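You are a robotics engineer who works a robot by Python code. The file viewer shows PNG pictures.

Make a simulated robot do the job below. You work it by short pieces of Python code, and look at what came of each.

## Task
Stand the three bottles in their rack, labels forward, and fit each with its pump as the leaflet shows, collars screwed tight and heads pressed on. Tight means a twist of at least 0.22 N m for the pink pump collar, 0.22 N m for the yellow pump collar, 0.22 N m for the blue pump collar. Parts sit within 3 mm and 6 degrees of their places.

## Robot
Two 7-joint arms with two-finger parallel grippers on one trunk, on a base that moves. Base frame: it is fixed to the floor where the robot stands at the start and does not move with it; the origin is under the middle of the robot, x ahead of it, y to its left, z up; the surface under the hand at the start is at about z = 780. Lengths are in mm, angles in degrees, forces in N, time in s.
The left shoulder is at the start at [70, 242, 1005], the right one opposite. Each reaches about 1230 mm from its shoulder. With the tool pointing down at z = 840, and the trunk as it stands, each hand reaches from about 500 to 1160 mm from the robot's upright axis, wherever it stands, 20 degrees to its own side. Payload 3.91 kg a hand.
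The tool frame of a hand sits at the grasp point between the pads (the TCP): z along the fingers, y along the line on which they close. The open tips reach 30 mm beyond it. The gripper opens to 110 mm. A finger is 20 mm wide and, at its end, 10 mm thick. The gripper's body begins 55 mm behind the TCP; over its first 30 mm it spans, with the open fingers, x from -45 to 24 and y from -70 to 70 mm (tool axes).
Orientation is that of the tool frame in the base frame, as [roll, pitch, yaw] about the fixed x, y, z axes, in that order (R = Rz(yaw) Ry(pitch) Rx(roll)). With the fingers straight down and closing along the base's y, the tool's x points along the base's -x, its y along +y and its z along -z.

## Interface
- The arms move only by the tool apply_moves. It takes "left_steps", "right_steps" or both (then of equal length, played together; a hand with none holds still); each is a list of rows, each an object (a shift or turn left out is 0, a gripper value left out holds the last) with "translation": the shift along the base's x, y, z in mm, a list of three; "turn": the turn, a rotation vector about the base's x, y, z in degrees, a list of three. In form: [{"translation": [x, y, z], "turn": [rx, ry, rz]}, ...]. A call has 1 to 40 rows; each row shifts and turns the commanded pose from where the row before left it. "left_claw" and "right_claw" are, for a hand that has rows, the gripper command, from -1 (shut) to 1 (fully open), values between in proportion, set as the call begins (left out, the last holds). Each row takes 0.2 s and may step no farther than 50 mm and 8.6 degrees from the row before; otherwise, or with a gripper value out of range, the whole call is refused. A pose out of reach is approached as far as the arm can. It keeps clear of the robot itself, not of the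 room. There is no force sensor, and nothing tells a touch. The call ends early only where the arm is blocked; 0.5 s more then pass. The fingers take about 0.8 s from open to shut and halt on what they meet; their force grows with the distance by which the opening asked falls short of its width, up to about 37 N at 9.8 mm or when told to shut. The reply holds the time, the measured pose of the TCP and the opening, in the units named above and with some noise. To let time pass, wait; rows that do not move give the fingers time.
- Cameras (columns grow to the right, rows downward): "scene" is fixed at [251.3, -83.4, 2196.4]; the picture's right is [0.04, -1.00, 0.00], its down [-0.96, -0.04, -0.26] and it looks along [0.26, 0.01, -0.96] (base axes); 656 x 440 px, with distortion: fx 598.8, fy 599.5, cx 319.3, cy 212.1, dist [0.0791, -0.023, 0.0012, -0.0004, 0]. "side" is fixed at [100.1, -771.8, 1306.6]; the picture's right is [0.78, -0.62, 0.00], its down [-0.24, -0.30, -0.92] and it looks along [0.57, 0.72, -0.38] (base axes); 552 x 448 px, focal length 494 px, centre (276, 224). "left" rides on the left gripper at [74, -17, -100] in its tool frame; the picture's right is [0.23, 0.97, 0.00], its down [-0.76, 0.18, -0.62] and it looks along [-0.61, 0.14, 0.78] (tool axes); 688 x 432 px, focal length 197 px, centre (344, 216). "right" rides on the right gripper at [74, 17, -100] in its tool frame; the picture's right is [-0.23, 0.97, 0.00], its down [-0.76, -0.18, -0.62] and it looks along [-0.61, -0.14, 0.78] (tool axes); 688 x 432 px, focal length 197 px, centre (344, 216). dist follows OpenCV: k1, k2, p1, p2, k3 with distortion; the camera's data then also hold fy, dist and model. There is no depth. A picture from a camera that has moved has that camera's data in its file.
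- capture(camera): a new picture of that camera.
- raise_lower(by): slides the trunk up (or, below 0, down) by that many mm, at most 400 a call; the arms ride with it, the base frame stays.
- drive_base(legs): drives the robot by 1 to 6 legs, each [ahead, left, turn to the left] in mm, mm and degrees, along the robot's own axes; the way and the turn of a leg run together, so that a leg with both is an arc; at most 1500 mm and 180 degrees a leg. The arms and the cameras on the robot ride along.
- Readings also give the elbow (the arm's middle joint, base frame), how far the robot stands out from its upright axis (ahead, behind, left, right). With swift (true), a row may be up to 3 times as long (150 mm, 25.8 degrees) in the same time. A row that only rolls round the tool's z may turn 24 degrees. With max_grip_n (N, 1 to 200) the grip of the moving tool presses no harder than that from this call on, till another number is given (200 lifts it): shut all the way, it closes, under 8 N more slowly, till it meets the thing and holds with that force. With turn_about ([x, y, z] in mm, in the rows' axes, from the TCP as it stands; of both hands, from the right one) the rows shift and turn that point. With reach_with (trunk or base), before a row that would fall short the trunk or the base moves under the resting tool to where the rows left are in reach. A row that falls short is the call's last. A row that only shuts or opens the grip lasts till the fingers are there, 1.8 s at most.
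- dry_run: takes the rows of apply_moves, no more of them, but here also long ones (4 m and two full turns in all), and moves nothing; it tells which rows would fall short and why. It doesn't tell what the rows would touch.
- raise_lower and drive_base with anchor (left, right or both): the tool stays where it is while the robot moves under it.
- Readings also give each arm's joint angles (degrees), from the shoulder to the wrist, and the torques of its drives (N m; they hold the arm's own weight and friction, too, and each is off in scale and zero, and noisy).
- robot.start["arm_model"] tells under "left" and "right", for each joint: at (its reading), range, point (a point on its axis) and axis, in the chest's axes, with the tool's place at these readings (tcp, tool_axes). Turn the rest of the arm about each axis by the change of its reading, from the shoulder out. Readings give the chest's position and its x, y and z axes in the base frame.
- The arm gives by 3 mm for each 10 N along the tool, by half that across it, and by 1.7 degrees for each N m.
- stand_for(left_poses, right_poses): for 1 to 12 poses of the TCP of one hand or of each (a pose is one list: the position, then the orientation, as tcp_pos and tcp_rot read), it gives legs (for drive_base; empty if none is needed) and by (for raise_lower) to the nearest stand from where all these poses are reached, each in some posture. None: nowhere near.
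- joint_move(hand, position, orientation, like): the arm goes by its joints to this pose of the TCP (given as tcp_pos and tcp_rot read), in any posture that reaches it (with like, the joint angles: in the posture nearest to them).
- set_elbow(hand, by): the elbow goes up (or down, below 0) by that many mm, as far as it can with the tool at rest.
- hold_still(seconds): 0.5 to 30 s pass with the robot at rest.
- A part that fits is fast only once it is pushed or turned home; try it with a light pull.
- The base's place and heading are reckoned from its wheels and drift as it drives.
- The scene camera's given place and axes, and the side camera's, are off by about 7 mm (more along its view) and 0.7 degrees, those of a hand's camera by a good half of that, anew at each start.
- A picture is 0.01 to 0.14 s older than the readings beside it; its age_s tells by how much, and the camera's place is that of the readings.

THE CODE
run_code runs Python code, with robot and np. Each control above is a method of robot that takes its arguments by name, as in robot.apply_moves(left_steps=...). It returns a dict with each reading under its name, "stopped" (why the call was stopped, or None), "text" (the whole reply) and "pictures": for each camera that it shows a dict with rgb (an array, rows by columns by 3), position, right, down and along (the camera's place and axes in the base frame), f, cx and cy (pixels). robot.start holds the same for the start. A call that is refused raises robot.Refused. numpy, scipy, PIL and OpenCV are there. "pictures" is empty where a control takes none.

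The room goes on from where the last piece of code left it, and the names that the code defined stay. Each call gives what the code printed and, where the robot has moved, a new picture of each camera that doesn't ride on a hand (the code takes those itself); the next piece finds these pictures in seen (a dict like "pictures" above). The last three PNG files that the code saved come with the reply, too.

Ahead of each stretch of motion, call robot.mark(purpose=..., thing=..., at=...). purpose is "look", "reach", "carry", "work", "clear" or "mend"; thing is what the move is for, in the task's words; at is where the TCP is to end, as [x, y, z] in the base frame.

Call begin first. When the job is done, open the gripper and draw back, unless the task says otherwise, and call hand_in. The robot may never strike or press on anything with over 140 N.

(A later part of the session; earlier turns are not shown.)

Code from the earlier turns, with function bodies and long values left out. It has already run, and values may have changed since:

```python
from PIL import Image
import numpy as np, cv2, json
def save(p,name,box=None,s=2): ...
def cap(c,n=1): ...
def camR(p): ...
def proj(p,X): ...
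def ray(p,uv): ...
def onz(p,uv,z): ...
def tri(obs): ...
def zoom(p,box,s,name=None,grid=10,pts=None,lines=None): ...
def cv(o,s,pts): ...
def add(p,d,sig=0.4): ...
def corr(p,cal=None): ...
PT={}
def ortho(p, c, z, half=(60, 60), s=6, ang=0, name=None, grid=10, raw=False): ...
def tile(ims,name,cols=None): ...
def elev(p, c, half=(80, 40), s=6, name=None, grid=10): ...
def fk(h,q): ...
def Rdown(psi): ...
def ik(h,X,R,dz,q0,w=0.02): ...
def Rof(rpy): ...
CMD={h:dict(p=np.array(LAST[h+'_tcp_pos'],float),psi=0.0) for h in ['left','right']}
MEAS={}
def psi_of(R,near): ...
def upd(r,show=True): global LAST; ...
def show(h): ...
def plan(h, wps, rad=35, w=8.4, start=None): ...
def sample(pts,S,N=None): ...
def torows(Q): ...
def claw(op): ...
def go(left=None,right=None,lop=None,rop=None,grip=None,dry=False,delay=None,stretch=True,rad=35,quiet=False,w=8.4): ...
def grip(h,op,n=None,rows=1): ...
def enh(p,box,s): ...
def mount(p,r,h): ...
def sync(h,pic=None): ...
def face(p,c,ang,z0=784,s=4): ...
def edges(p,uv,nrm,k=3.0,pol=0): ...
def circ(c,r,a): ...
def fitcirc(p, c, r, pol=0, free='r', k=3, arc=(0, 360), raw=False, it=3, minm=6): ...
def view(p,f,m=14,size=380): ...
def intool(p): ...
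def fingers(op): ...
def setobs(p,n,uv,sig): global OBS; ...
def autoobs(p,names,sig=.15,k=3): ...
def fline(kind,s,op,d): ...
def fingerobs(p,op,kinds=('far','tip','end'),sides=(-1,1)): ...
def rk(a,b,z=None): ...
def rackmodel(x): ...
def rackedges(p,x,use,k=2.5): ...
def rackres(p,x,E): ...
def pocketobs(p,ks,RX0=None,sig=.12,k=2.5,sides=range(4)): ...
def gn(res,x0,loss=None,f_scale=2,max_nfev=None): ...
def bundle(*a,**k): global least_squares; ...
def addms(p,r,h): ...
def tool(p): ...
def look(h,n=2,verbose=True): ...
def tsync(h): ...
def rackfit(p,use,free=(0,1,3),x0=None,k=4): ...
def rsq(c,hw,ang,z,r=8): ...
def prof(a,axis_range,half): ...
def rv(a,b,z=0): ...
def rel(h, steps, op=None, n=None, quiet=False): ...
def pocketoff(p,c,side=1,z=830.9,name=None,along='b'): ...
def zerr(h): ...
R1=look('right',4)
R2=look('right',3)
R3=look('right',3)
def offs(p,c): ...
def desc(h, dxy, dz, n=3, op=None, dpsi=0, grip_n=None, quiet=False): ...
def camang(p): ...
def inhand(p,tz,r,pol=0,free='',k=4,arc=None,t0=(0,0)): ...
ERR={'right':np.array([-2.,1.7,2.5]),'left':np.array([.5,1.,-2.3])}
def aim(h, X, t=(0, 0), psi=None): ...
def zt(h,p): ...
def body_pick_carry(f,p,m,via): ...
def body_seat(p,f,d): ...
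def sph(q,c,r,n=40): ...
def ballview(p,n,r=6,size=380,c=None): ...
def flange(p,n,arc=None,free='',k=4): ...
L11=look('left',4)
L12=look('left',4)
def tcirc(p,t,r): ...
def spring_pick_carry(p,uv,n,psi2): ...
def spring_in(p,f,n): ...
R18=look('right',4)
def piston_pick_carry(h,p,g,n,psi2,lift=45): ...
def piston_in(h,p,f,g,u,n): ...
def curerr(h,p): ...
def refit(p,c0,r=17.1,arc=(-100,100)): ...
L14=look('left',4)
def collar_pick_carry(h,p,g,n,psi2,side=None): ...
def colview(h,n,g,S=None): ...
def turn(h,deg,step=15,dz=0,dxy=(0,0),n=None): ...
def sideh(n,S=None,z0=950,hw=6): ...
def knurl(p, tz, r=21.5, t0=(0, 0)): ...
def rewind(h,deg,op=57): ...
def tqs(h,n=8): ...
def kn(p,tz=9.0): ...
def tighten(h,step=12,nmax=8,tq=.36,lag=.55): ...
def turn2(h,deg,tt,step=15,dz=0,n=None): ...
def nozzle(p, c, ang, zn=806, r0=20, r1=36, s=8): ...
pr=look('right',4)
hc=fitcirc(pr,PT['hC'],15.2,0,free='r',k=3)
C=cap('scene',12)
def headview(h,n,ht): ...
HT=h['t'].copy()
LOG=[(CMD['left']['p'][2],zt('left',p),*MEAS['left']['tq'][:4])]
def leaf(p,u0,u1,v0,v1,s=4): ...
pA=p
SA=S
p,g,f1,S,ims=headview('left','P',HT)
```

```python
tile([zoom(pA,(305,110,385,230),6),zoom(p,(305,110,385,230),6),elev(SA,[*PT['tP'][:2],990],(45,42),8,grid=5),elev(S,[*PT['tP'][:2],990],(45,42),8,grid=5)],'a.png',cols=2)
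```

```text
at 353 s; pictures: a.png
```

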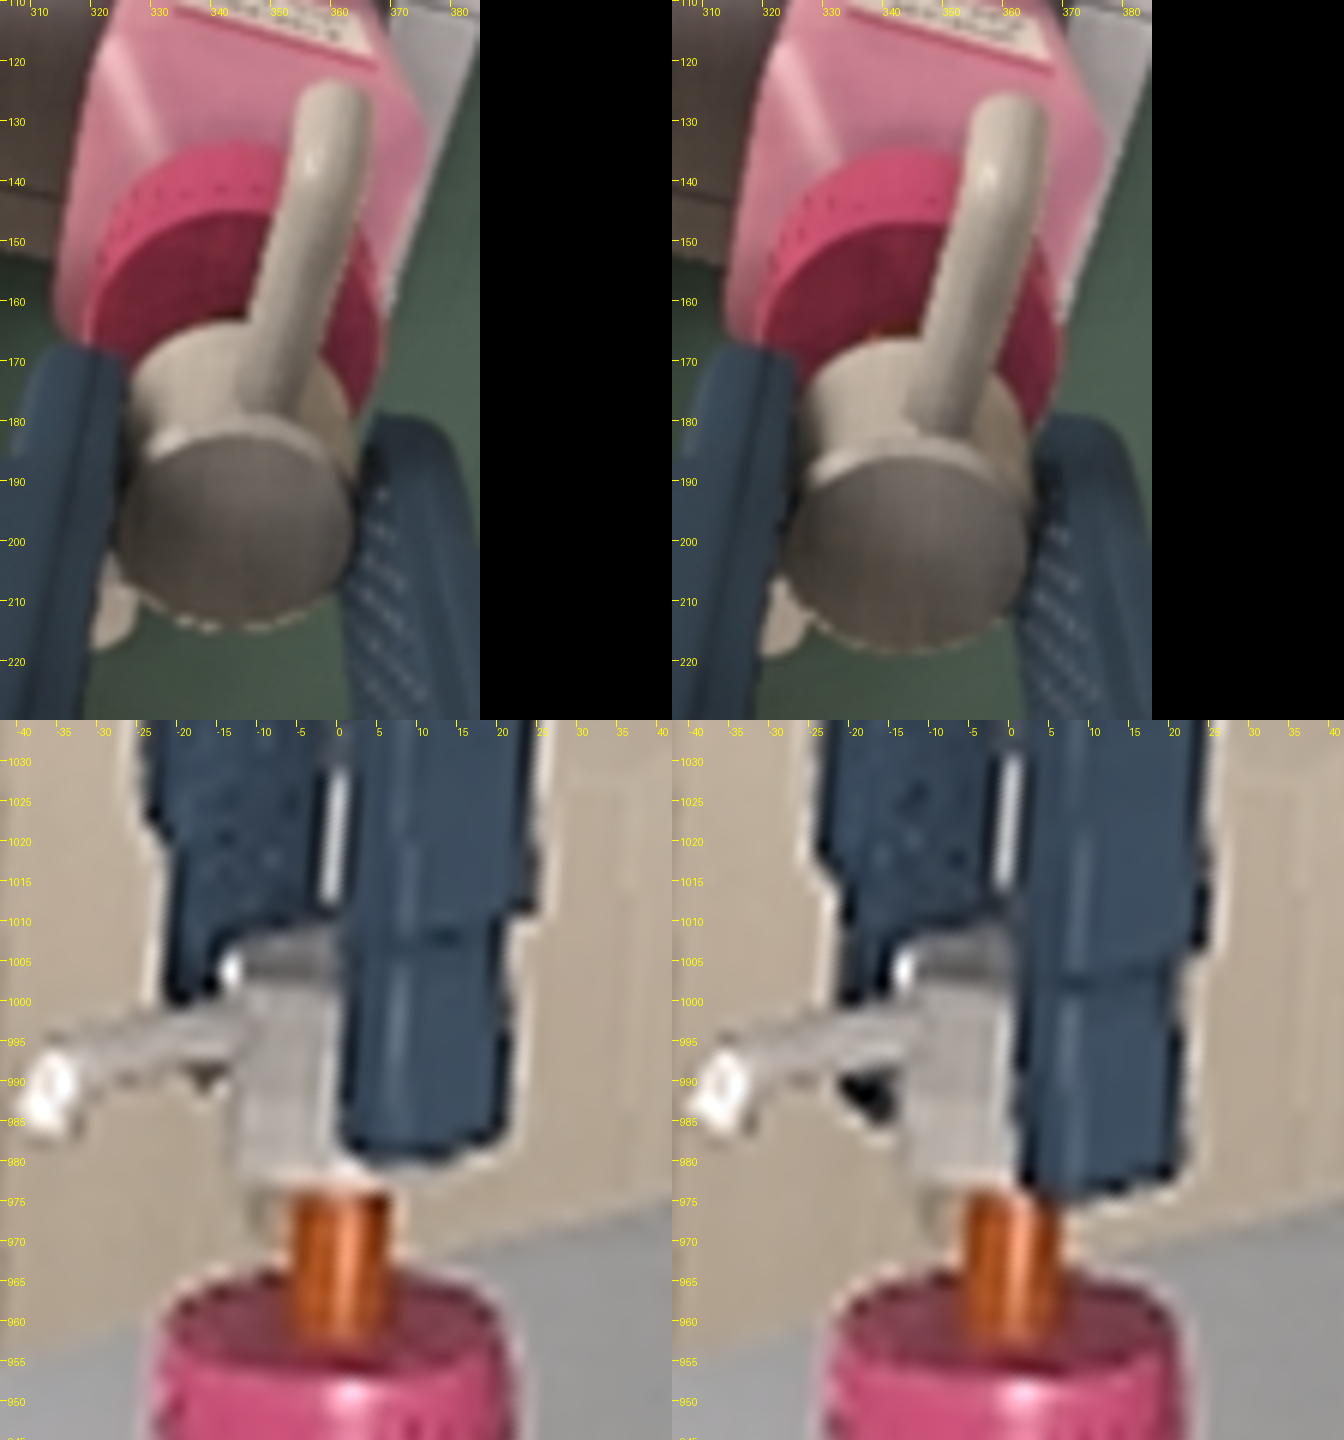

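```python
pB=p; SB=S
desc('left',(0,0),13.5,3)
HT2=np.array([-.2,0,7.0])
p,g,f1,S,ims=headview('left','P',HT2)
LOG.append((CMD['left']['p'][2],zt('left',p),*MEAS['left']['tq'][:4])); print(np.round(LOG,1))
tile([zoom(pB,(305,110,385,230),6),zoom(p,(305,110,385,230),6),elev(SB,[*PT['tP'][:2],975],(60,42),7,grid=5),elev(S,[*PT['tP'][:2],975],(60,42),7,grid=5)],'a.png',cols=2)
```

```text
left t 354.0 p [ 507.2  108.8 1016.5] err [ 0.9  1.1 -0.3] psi 9.3 (cmd 9.3) tilt [-0.1  -0.02] op 29.3 q [  84.   44. -110.  133.   69.  -76.  102.] tq [35.94  0.55 11.22  6.43 -0.35  0.4  -0.04]
left true [ 507.23  109.08 1015.14] psi 9.26 tilt [-0.07  0.05] | minus cmd [ 0.97  1.41 -1.66] -0.04
head [0.04 0.05 7.  ] [ 507.2  109.1 1008.1] collar [-0.36 -0.43 55.94] [507.6 108.8 959.2] 0.06 err [ 0.6  1.2 -1. ]
[[1018.3 1017.4   35.8    0.8   11.1    6. ]
 [1009.3 1016.5   26.9    0.6    4.4    3.3]
 [1003.3 1011.5   24.4    1.2    2.     3. ]
 [1016.8 1015.8   35.9    0.6   11.2    6.4]]
at 354 s; pictures: scene, side, a.png
```

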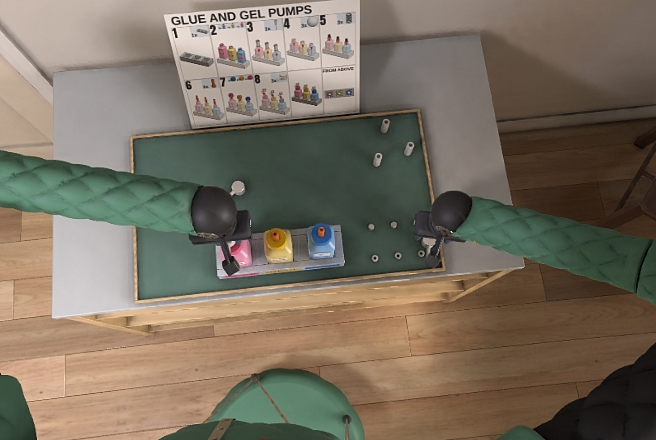

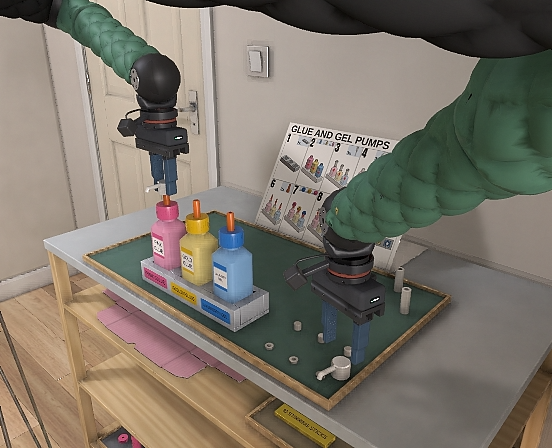

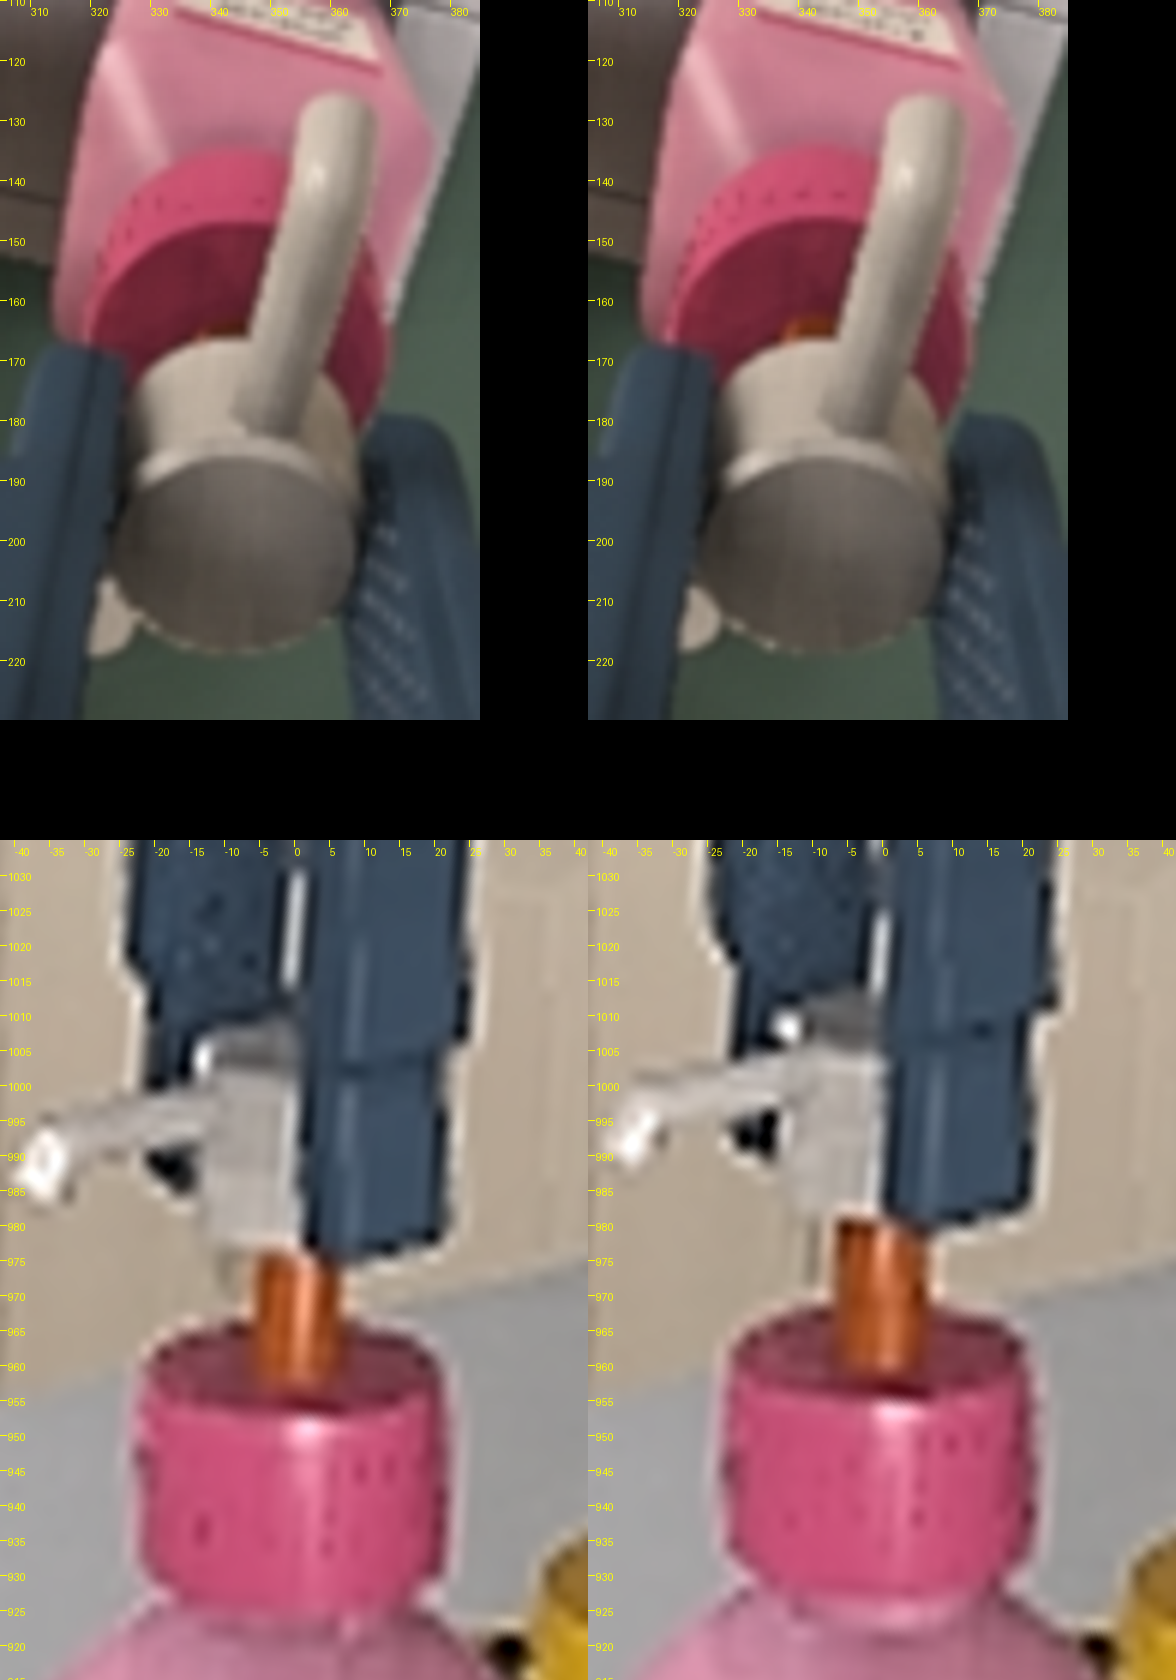

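```python
desc('left',(0,0),-5,2)
robot.mark(purpose="clear",thing="pump head on the pink bottle",at=[*PT['tP'][:2],1050])
grip('left',48)
S=cap('side',8)
hb=fitcirc(C,(674.6,127.7,811),15,0,free='r',k=1.5); print(hb['c'],hb['r'],nozzle(C,hb['c'],142))
ims=[]
for z in (794,799):
    ims+=[ortho(pr,(572,-350),z,(30,30),8,grid=5),ortho(S,(572,-350),z,(30,30),8,grid=5),ortho(C,(572,-350),z,(30,30),8,grid=5)]
tile(ims+[elev(S,[*PT['tP'][:2],975],(40,40),6,grid=5)],'a.png',cols=3)
```

```text
left t 355.2 p [ 507.4  108.7 1010.4] err [ 1.1  1.  -1.4] psi 9.3 (cmd 9.3) tilt [-0.1  -0.02] op 29.3 q [  83.   44. -110.  132.   69.  -76.  102.] tq [34.29  1.46 10.03  6.12 -0.12  0.24 -0.04]
left t 356.0 p [ 506.4  108.1 1010.2] err [ 0.1  0.4 -1.6] psi 9.3 (cmd 9.3) tilt [-0.1  -0.02] op 48.1 q [  83.   44. -110.  132.   69.  -76.  102.] tq [36.16  0.54 11.03  6.75 -0.18  0.31  0.04]
[674.05081522 127.61221593 811.        ] 15.353234946788552 {'slope': np.float64(141.10619245133813), 'radial': np.float64(139.86984203462399), 'w': np.float64(8.2705078125), 'sd': np.float64(0.08958066771392821)}
at 356 s; pictures: scene, side, a.png
```

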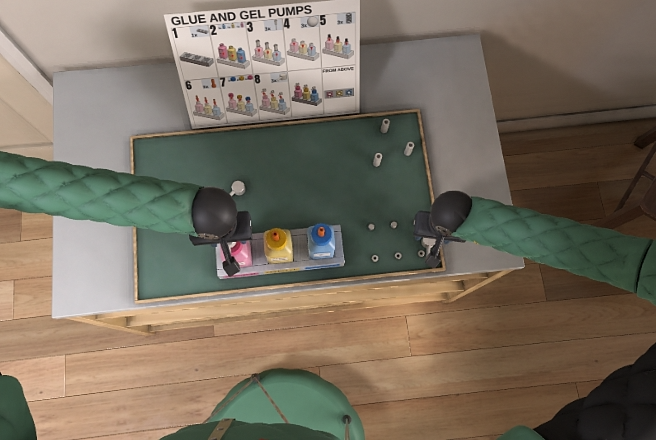

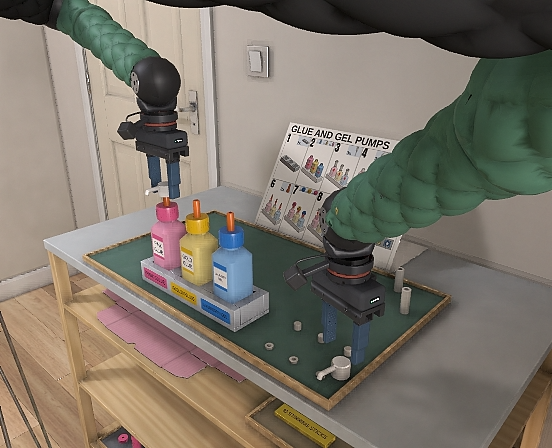

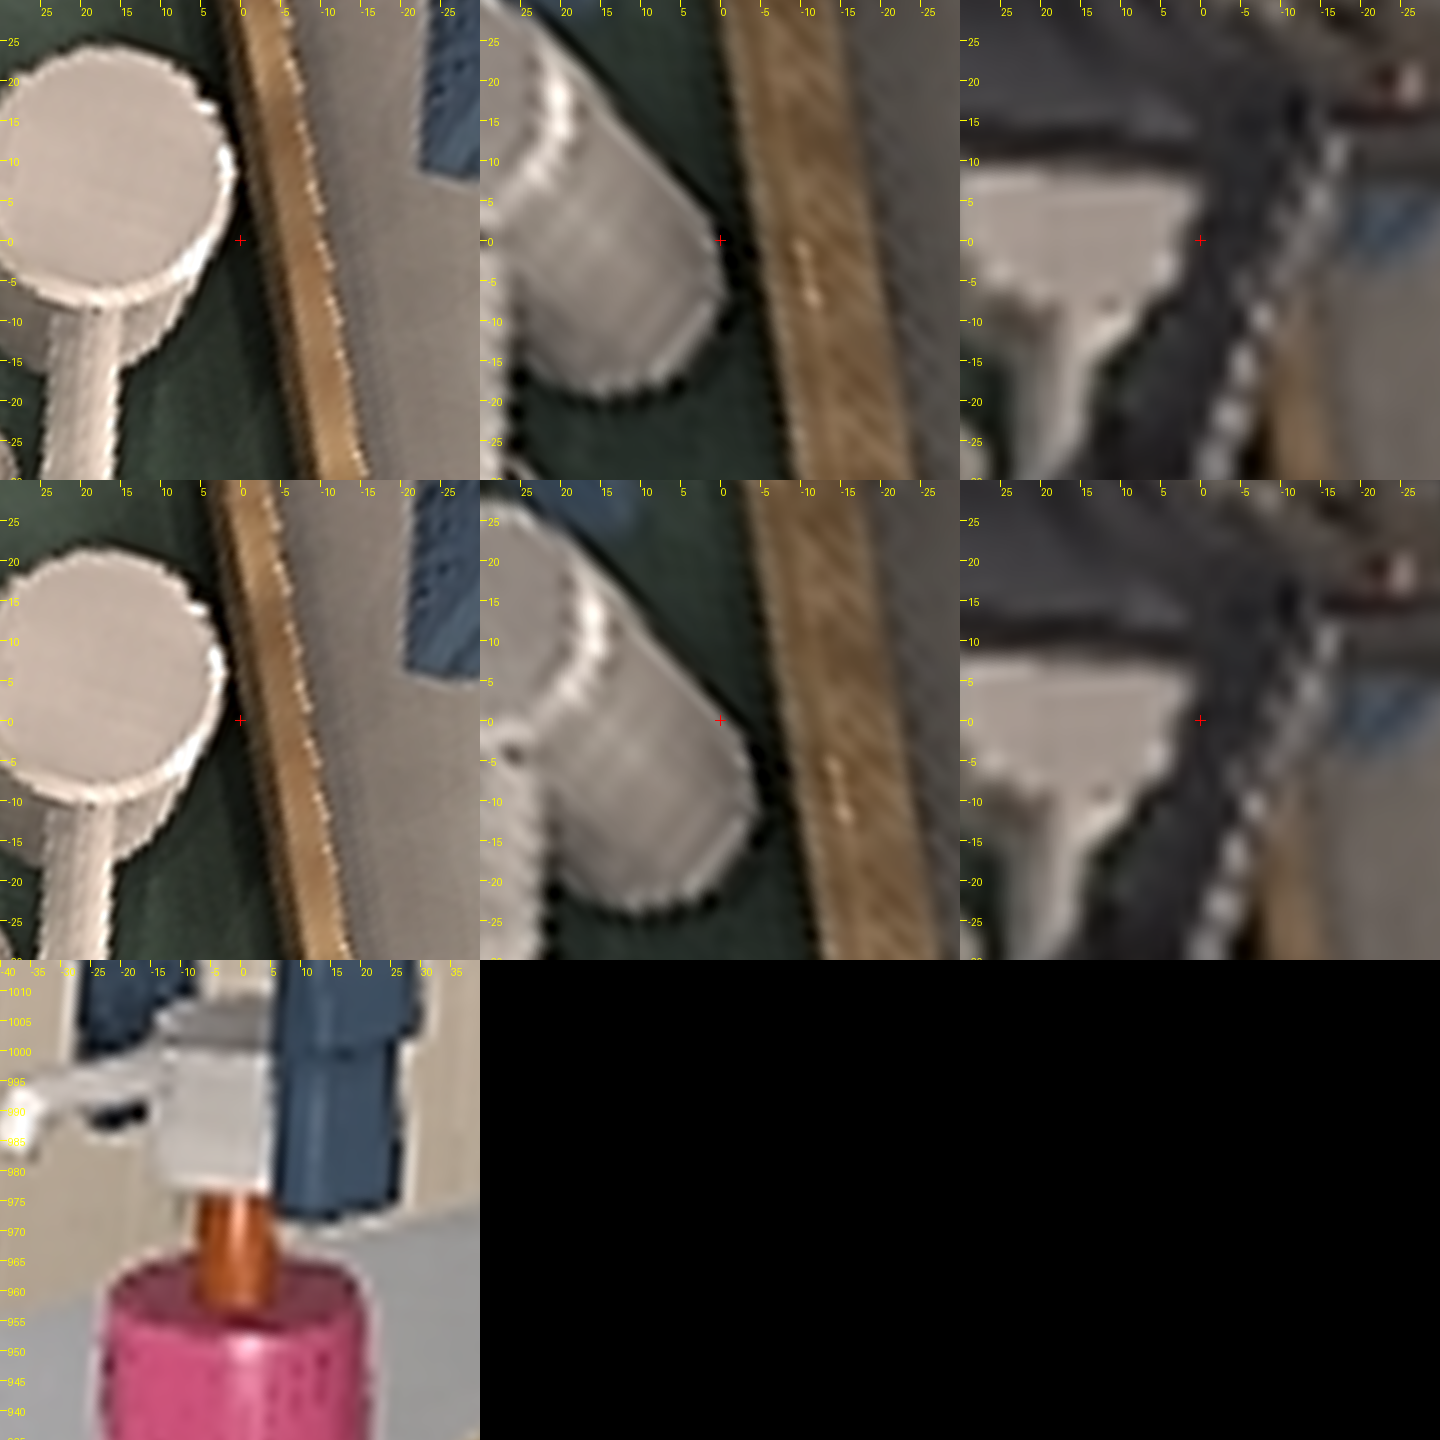

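```python
PT['hB']=np.array([674.3,127.6,811])
c=CMD['left']['p'].copy(); ps=CMD['left']['psi']; x,y=aim('left',PT['hB'],(0,0),-39.5)
cr=CMD['right']['p'].copy(); o=offs(pr,hc['c']); zr=cr[2]+(827.8-861.8)
robot.mark(purpose="reach",thing="pump heads",at=[*PT['hB'][:2],823.5])
go(left=[(c[0],c[1],1058,ps,30,12),(x-30,y-3,1040,-15,42,50),(x,y,930,-39.5,42,25),(x,y,863,-39.5,22)],
   right=[(cr[0]+o[0]*.8,cr[1]+o[1],cr[2]-12,-3.8,8,4),(cr[0]+o[0]*.8,cr[1]+o[1],zr,-3.8,8)],delay={'right':10},rop=44)
pr2=look('right',3); tz=zt('right',pr2); hr=inhand(pr2,tz-811,15.0,0,k=2,free='r'); print('right head in tool',hr['t'],hr['r'],hr['rms'])
pl=look('left',4); hb=fitcirc(pl,PT['hB'],15.2,0,free='r',k=3); print(hb['c'],hb['r'],hb['rms'],offs(pl,hb['c'])); print(nozzle(pl,hb['c'],140))
S=cap('side',6)
tile([zoom(pl,(295,100,395,220),6,lines=[hb['line']]),zoom(pr2,(295,110,395,230),6,lines=[hr['line']]),elev(S,[*PT['tP'][:2],975],(45,48),7,grid=5)],'a.png')
```

```text
left t 359.8 p [672.2 128.1 861.1] err [-1.3  1.3 -1.9] psi -39.3 (cmd -39.5) tilt [0.19 0.23] op 48.1 q [  78.   37. -114.  104.   70.  -63.   35.] tq [42.56  1.37 12.27  5.1  -0.11  0.26 -0.02]
right t 359.8 p [ 574.5 -332.4  828.3] err [1.7 0.5 2.3] psi -3.9 (cmd -3.8) tilt [-0.19  0.21] op 44.5 q [  78.   58. -121.  114. -117.   56. -110.] tq [33.1   6.83 12.82  4.17  0.06  0.11  0.02]
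right true [ 574.26 -331.58  828.2 ] psi -3.85 tilt [-0.23  0.26] | minus cmd [1.47 1.31 2.2 ] -0.05
right head in tool [ 1.50585535  0.97175534 17.26306234] 14.84603364945029 0.1394408533652003
left true [673.63 128.97 861.39] psi -39.29 tilt [0.19 0.23] | minus cmd [ 0.13  2.17 -1.61] 0.21
[675.25275559 128.47852835 811.        ] 15.14954775675836 0.11140920130680934 [  1.62156761  -0.4954158  -50.38724127]
{'slope': np.float64(141.5842422523636), 'radial': np.float64(140.93712604831532), 'w': np.float64(8.435546875), 'sd': np.float64(0.0630322661625501)}
at 360 s; pictures: scene, side
```

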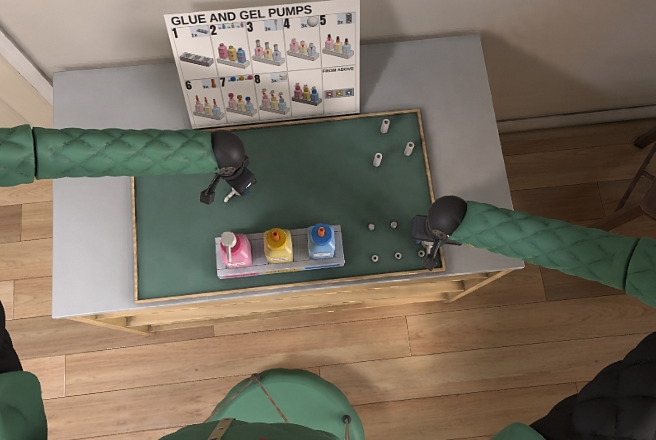

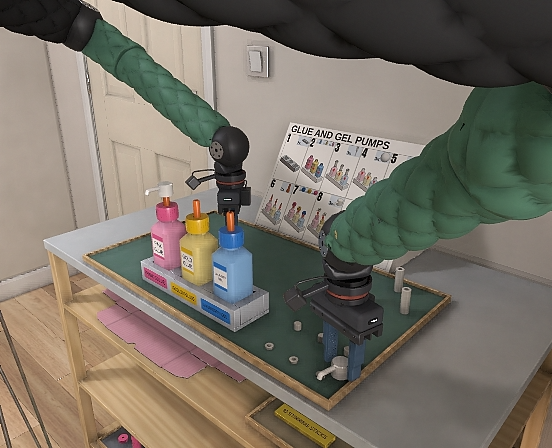

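```python
grip('right',0,36)
pr2=look('right',4); tz=zt('right',pr2); hr=inhand(pr2,tz-811,15.0,0,k=2,free='r'); nz=nozzle(pr2,hr['c'],176); dn=nz['radial']-pr2['psi']-180; print('right head in tool',hr['t'],hr['r'],hr['rms'],nz,dn)
assert 27<MEAS['right']['op']<32 and abs(dn)<4
HR=hr['t'].copy(); c=CMD['right']['p'].copy(); ps2=9.3-dn; x,y=aim('right',PT['tB'],HR[:2],ps2); e=ERR['right'][2]; zh=1022.5+HR[2]-e
cl=CMD['left']['p'].copy(); o=offs(pl,hb['c']); zl=cl[2]+(823.3-861.3)
robot.mark(purpose="carry",thing="pump head for the blue bottle",at=[*PT['tB'][:2],1020])
go(right=[(c[0],c[1],880,-3.8,35,5),(c[0]-6,c[1]+55,zh+30,2,45,60),(x,y,zh+30,ps2,42,14),(x,y,zh,ps2,13)],
   left=[(cl[0]+o[0]*.6,cl[1]+o[1]*.6,cl[2]-12,-39.2,8,4),(cl[0]+o[0]*.6,cl[1]+o[1]*.6,zl,-39.2,9)],delay={'left':10})
pl2=look('left',3); tz=zt('left',pl2); hl=inhand(pl2,tz-811,15.1,0,k=2,free='r'); print('left head in tool',hl['t'],hl['r'],hl['rms'])
p,g,f1,S,ims=headview('right','B',HR); tile(ims+[zoom(pl2,(295,110,395,230),5,lines=[hl['line']]),zoom(pr2,(295,110,395,230),5,lines=[hr['line']])],'a.png',cols=2)
```

```text
right t 360.8 p [ 574.7 -332.   828.5] err [1.9 0.9 2.5] psi -3.3 (cmd -3.8) tilt [-0.31 -0.08] op 28.6 q [  78.   58. -121.  114. -117.   56. -110.] tq [33.43  6.39 12.58  4.29  0.03  0.13  0.09]
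right true [ 574.49 -331.14  828.51] psi -3.34 tilt [-0.33 -0.08] | minus cmd [1.69 1.75 2.51] 0.46
right head in tool [ 0.25370632  0.11475015 17.50822599] 13.805613426965284 0.13268439211889 {'slope': np.float64(172.20804335076542), 'radial': np.float64(176.95013514696967), 'w': np.float64(7.798828125), 'sd': np.float64(0.48395906355705426)} 0.2927378304598278
left t 365.1 p [673.1 125.3 823. ] err [-1.4 -1.2 -2. ] psi -38.8 (cmd -39.2) tilt [-0.14 -0.02] op 48.1 q [  76.   35. -115.  102.   69.  -61.   36.] tq [43.29  2.02 11.82  5.49 -0.15  0.26 -0.04]
right t 365.1 p [ 541.   -77.7 1039.5] err [0.3 3.1 2. ] psi 9.1 (cmd 9.0) tilt [-0.1  -0.02] op 28.5 q [  90.   39. -112.  129. -105.   73.  -96.] tq [40.25  0.8  13.79  2.44  0.02  0.16  0.06]
left true [673.95 125.02 823.59] psi -38.76 tilt [-0.04 -0.05] | minus cmd [-0.52 -1.48 -1.41] 0.44
left head in tool [ 1.09554183  2.22107762 12.29028005] 14.989947143237687 0.09954112643213991
right true [ 541.46  -76.71 1038.83] psi 9.18 tilt [0.03 0.09] | minus cmd [0.79 4.06 1.32] 0.17
head [-0.18 -0.09 17.51] [ 541.7  -76.7 1021.3] collar [ 2.39 -0.5  79.63] [539.2 -77.5 959.2] 0.19 err [1.2 2.9 1.8]
at 365 s; pictures: scene, side, a.png
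```

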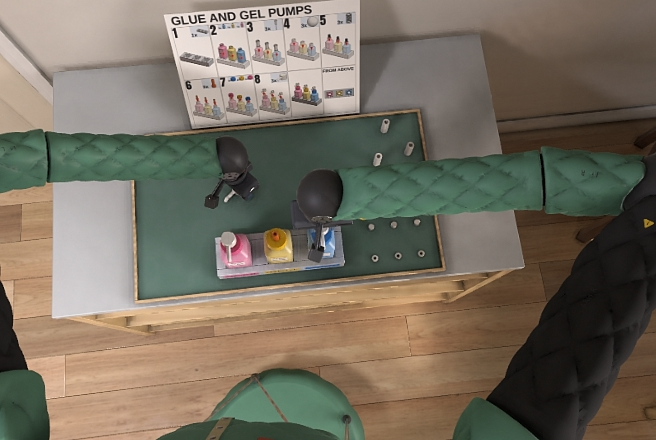

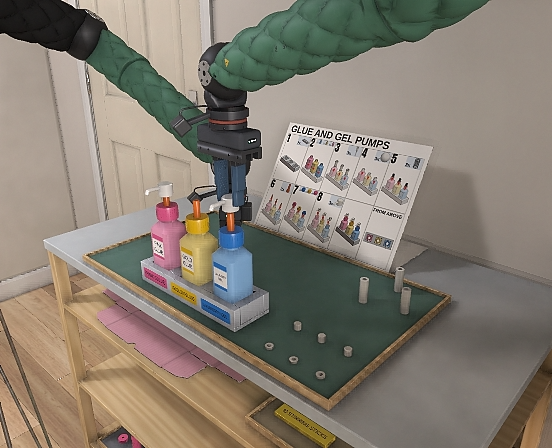

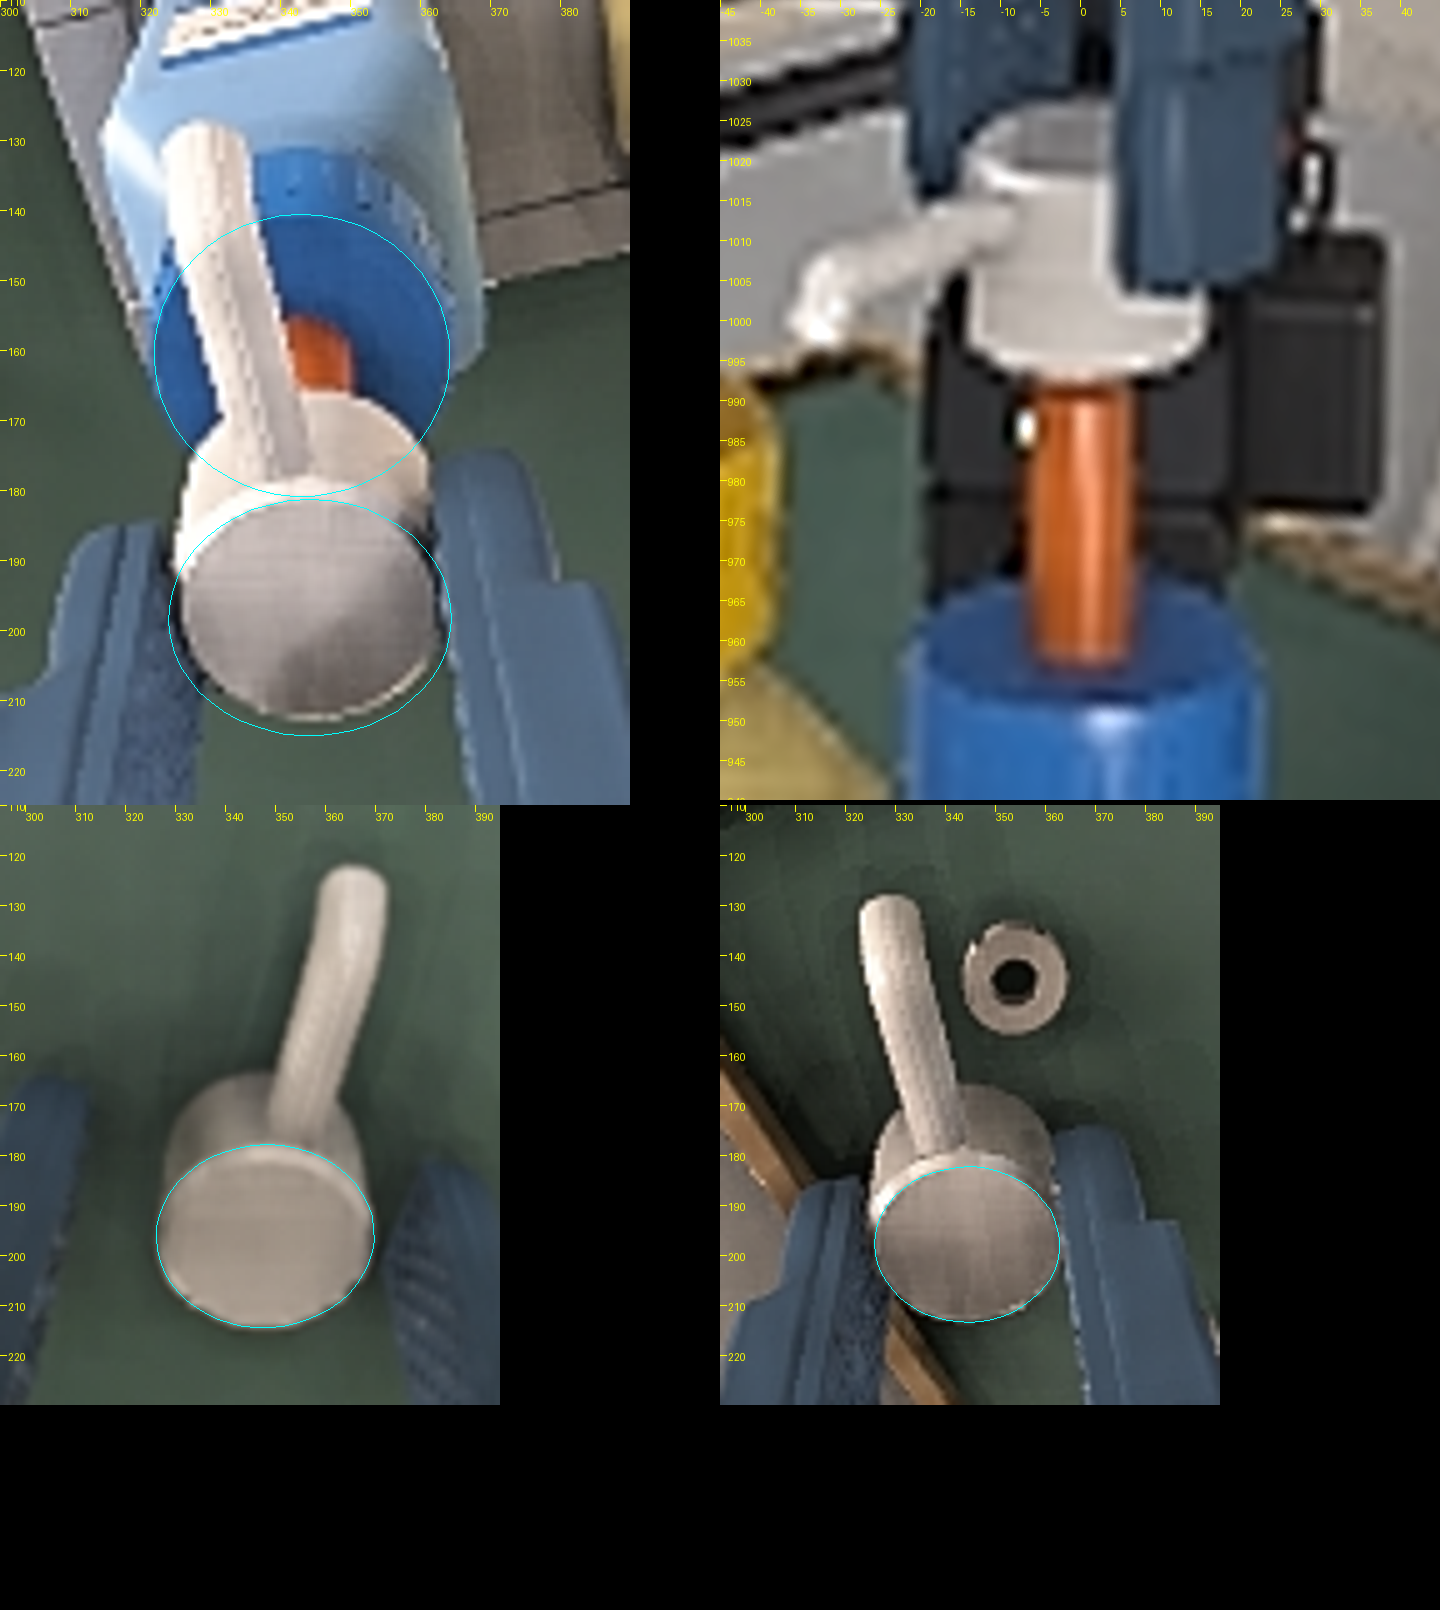

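```python
tq0=MEAS['right']['tq'].copy()
desc('right',(-.9,-.6),-14,4)
p,g,f1,S,ims=headview('right','B',HR); tile(ims,'a.png'); print((MEAS['right']['tq']-tq0).round(1))
```

```text
right t 366.3 p [ 539.8  -78.9 1025.3] err [0.  2.5 1.8] psi 9.1 (cmd 9.0) tilt [-0.1  -0.02] op 28.5 q [  89.   39. -113.  129. -106.   72.  -96.] tq [40.32  0.72 14.73  3.06  0.15  0.1   0.16]
right true [ 540.73  -76.54 1024.49] psi 9.16 tilt [0.07 0.03] | minus cmd [0.96 4.83 0.98] 0.15
head [-0.18 -0.16 17.51] [ 541.   -76.7 1007. ] collar [ 1.5   0.32 65.29] [539.3 -76.4 959.2] 0.13 err [1.1 3.  1.5]
[ 0.1 -0.1  0.9  0.6  0.1 -0.1  0.1]
at 366 s; pictures: scene, side, a.png
```

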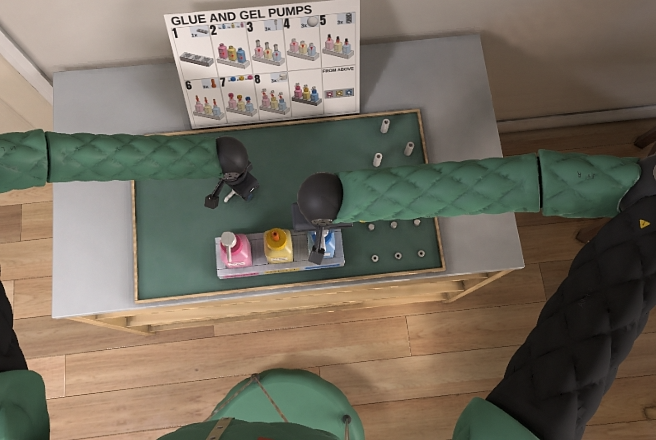

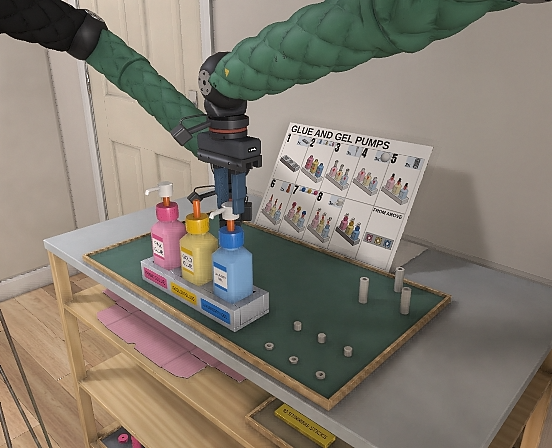

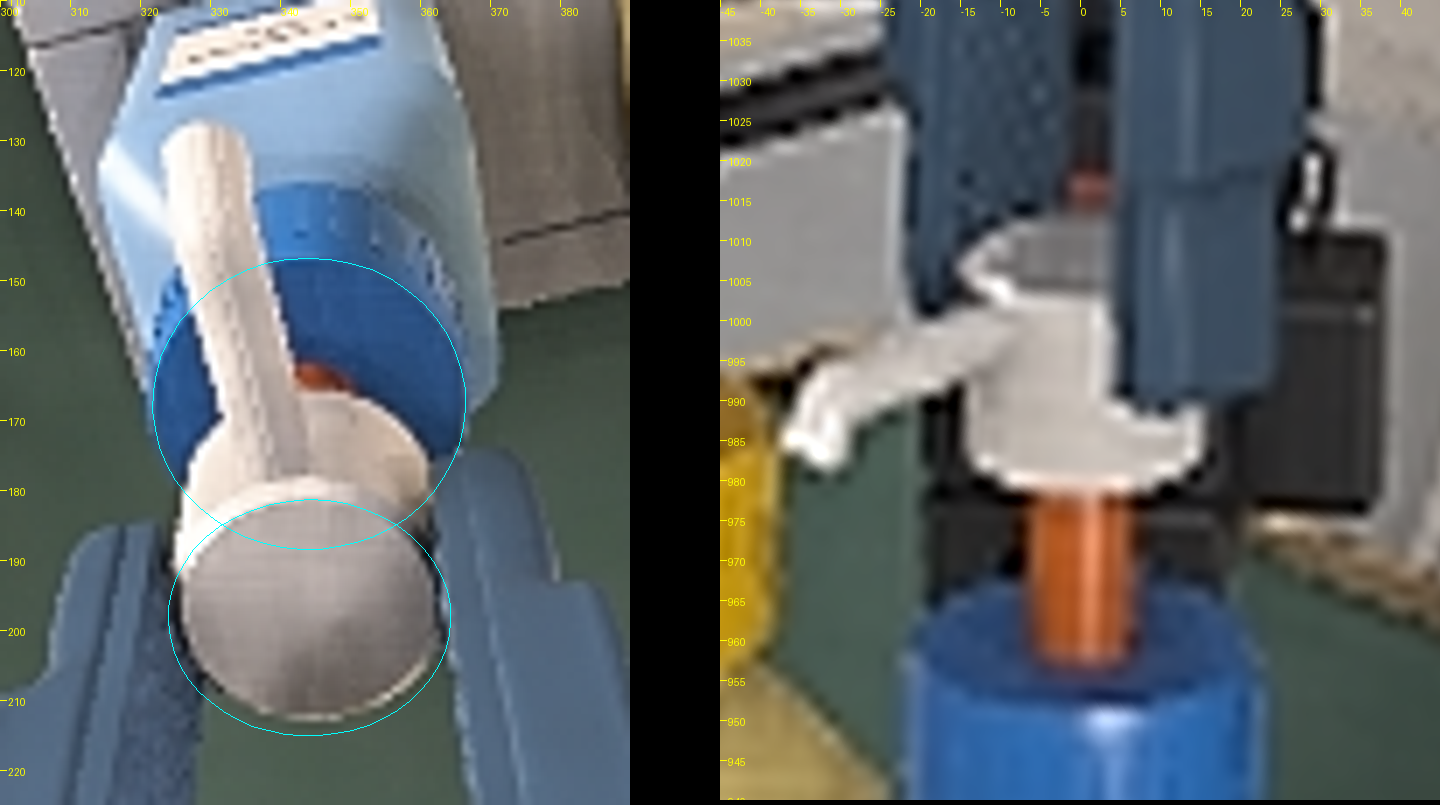

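```python
robot.mark(purpose="work",thing="pump head on the blue bottle",at=[*PT['tB'][:2],1020])
desc('right',(0,0),-12.5,4)
pB,g,f1,SB,ims=headview('right','B',HR); print('dtq',(MEAS['right']['tq']-tq0).round(1))
z1=zt('right',pB); up=(z1-CMD['right']['p'][2]-1.7)+5.5; print('up',up)
desc('right',(0,0),up,3)
p,g,f1,S,ims=headview('right','B',HR); print('dtq',(MEAS['right']['tq']-tq0).round(1))
tile([zoom(pB,(305,110,385,230),6),zoom(p,(305,110,385,230),6),elev(SB,[*PT['tB'][:2],970],(55,42),7,grid=5),elev(S,[*PT['tB'][:2],970],(55,42),7,grid=5)],'a.png',cols=2)
```

```text
right t 367.3 p [ 539.6  -78.2 1022.3] err [-0.2  3.2 11.3] psi 9.1 (cmd 9.0) tilt [-0.18 -0.13] op 28.6 q [  89.   38. -113.  128. -106.   72.  -97.] tq [30.15  0.93  6.57 -0.55 -0.36 -0.24  0.11]
right true [ 539.09  -78.35 1021.96] psi 9.18 tilt [-0.18  0.  ] | minus cmd [-0.68  3.02 10.95] 0.17
head [-0.49 -0.12 17.51] [ 539.5  -78.4 1004.4] collar [ 0.56  0.33 62.76] [538.3 -78.1 959.2] 0.1 err [ 0.2  2.4 11.3]
dtq [-10.1   0.1  -7.2  -3.   -0.4  -0.4   0. ]
up 14.920114574011837
right t 368.5 p [ 538.8  -79.9 1029.8] err [-1.   1.5  3.9] psi 9.1 (cmd 9.0) tilt [-0.1  -0.02] op 28.5 q [  89.   39. -112.  129. -106.   73.  -97.] tq [41.55  0.11 15.58  3.16  0.11  0.12  0.15]
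right true [ 539.37  -78.43 1028.62] psi 9.07 tilt [-0.13  0.04] | minus cmd [-0.4   2.95  2.69] 0.07
head [-0.63 -0.08 17.51] [ 540.   -78.4 1011.1] collar [-0.13 -0.11 69.42] [539.3 -78.5 959.2] 0.22 err [-0.1  1.6  3.4]
dtq [ 1.3 -0.7  1.8  0.7  0.1 -0.   0.1]
at 368 s; pictures: scene, side, a.png
```

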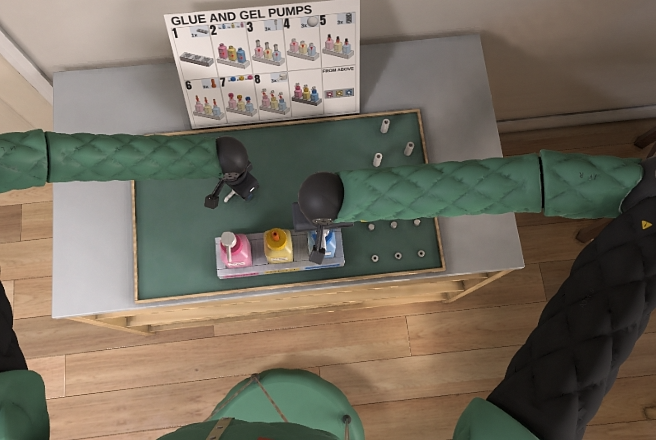

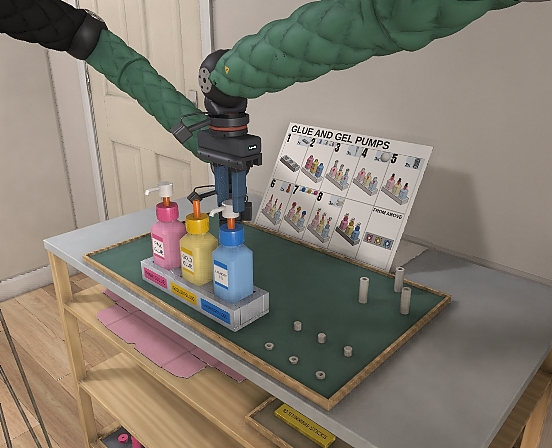

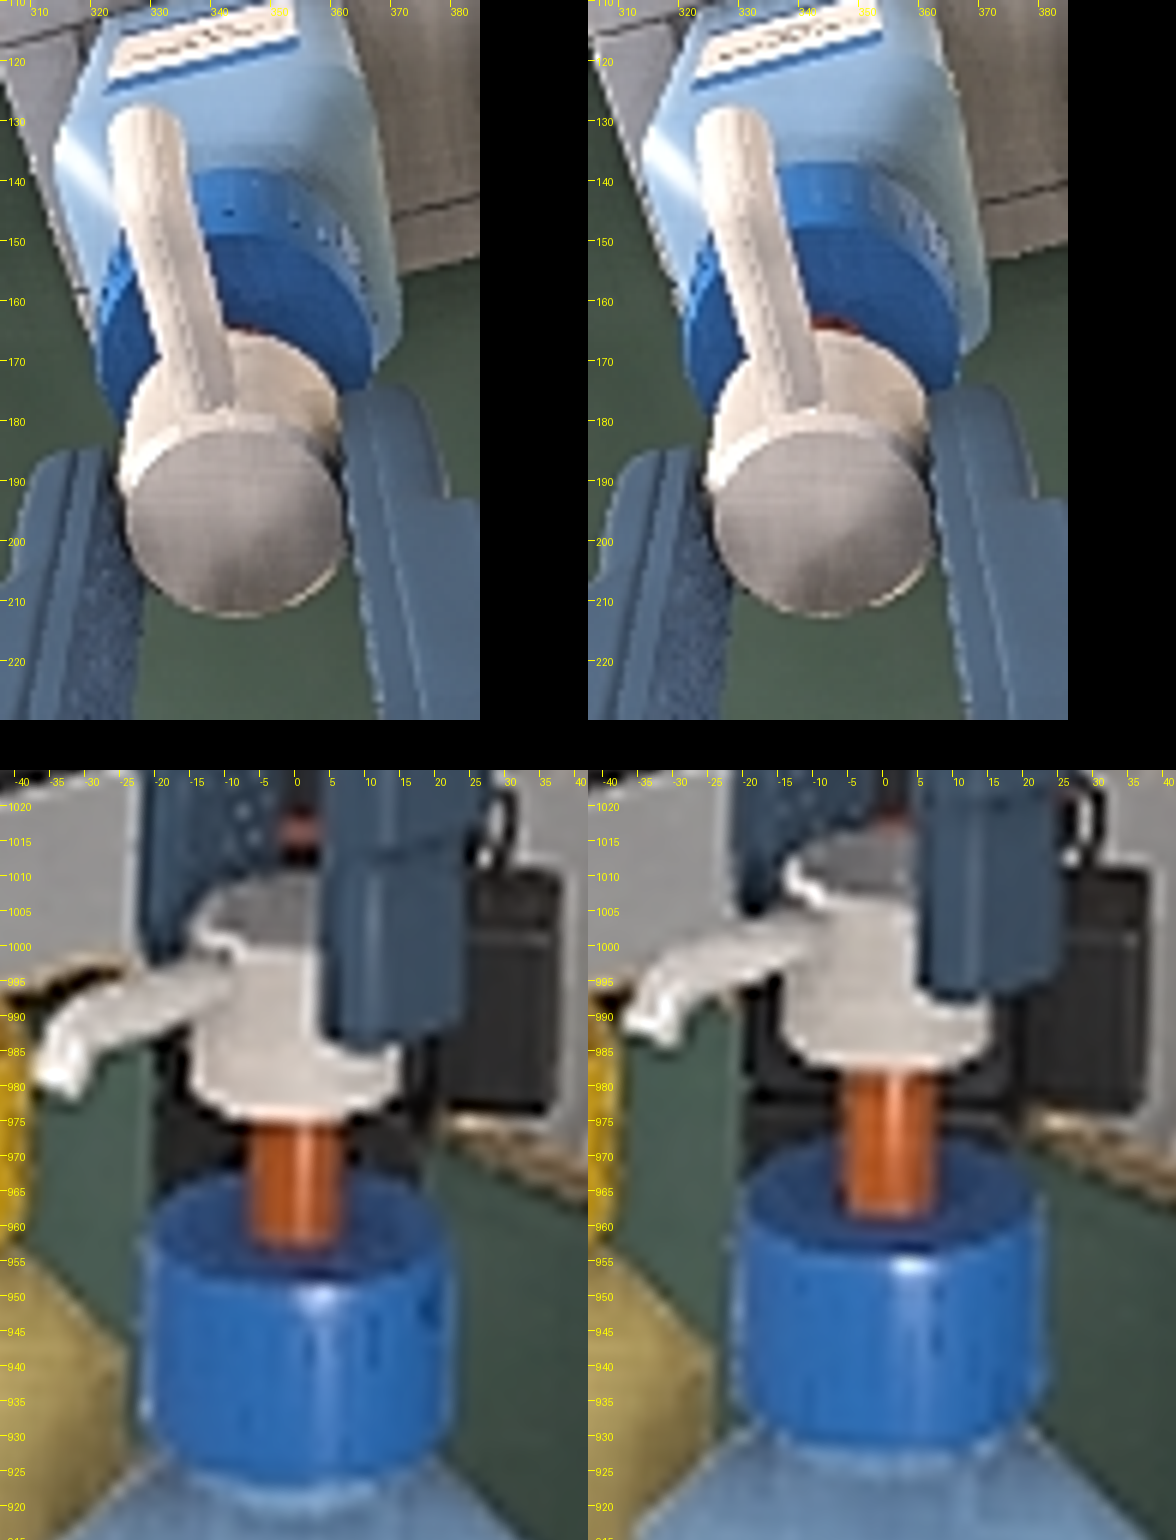

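```python
desc('right',(-.3,0),-6.5,2)
cr=CMD['right']['p'].copy()
robot.mark(purpose="clear",thing="pump head on the blue bottle",at=[600,-340,1070])
grip('right',50)
robot.mark(purpose="reach",thing="pump head for the yellow bottle",at=[*PT['hB'][:2],823.5])
d=Rdown(CMD['left']['psi'])@[hl['t'][0]*.6,hl['t'][1]*.7,0]
rel('left',[(d[0],d[1],0,0)],op=0,n=37)
if MEAS['left']['op']>32: grip('left',0,37)
pl2=look('left',4); tz=zt('left',pl2); hl=inhand(pl2,tz-811,15.1,0,k=2,free='r'); nz=nozzle(pl2,hl['c'],141); dn=nz['radial']-pl2['psi']-180; print('left head in tool',hl['t'],hl['r'],hl['rms'],nz,dn)
assert 27<MEAS['left']['op']<32 and abs(dn)<4
HL=hl['t'].copy(); c=CMD['left']['p'].copy(); ps2=9.2-dn; x,y=aim('left',PT['tY'],HL[:2],ps2); e=ERR['left'][2]; zh=1022.5+HL[2]-e
robot.mark(purpose="carry",thing="pump head for the yellow bottle",at=[*PT['tY'][:2],1016])
go(left=[(c[0],c[1],880,-39,35,5),(c[0]-25,c[1]-25,zh+32,-15,40,55),(x,y,zh+32,ps2,38,14),(x,y,zh,ps2,13)],
   right=[(cr[0],cr[1],1068,CMD['right']['psi'],30,15),(600,-340,1075,CMD['right']['psi'],45)],stretch=False)
p,g,f1,S,ims=headview('left','Y',HL); tile(ims+[zoom(pl2,(295,110,395,230),5,lines=[hl['line']])],'a.png',cols=2)
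```

```text
right t 369.2 p [ 540.1  -80.3 1022.3] err [0.6 1.1 2.9] psi 9.1 (cmd 9.0) tilt [-0.1  -0.02] op 28.5 q [  89.   39. -113.  128. -107.   72.  -96.] tq [39.76  1.89 15.1   2.92  0.1  -0.01  0.06]
right t 370.0 p [ 540.3  -80.5 1022.2] err [0.8 0.9 2.8] psi 9.1 (cmd 9.0) tilt [-0.2  -0.03] op 49.8 q [  89.   39. -113.  128. -107.   72.  -96.] tq [39.88  1.11 14.31  3.29  0.14  0.17  0.  ]
left t 371.1 p [674.3 127.9 824.9] err [-0.6 -0.2 -0.1] psi -38.7 (cmd -39.2) tilt [-0.2  -0.09] op 29.1 q [  76.   36. -115.  101.   70.  -61.   35.] tq [43.72  2.39 11.89  5.79 -0.13  0.24 -0.1 ]
left true [675.28 128.07 825.11] psi -38.86 tilt [-0.27 -0.06] | minus cmd [ 0.34 -0.05  0.11] 0.34
left head in tool [-0.62132618 -0.13202511 14.00596149] 15.190994171475605 0.15976080335567633 {'slope': np.float64(142.00329805306805), 'radial': np.float64(140.593349642524), 'w': np.float64(8.4365234375), 'sd': np.float64(0.14277417485092553)} -0.544002314134957
left t 375.0 p [ 523.6   14.4 1037.7] err [ 1.5 -0.5 -0.1] psi 9.9 (cmd 9.7) tilt [-0.23  0.16] op 29.1 q [  84.   32. -107.  128.   74.  -77.  108.] tq [39.53 -0.21 11.8   5.45 -0.34  0.26 -0.01]
right t 375.0 p [ 597.8 -337.9 1077. ] err [-2.2  2.1  2. ] psi 9.1 (cmd 9.0) tilt [-0.1  -0.02] op 49.8 q [  97.   67. -115.  126.  -99.   73. -130.] tq [29.93 -1.98 15.42  0.83  0.11  0.01  0.17]
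left true [ 524.33   17.25 1037.25] psi 9.78 tilt [-0.14  0.24] | minus cmd [ 2.27  2.33 -0.56] 0.04
head [ 0.25  0.26 14.01] [ 524.    17.5 1023.2] collar [ 0.61 -0.67 78.05] [523.7  16.8 959.2] 0.13 err [ 1.6  0.8 -0.3]
at 375 s; pictures: scene, side, a.png
```

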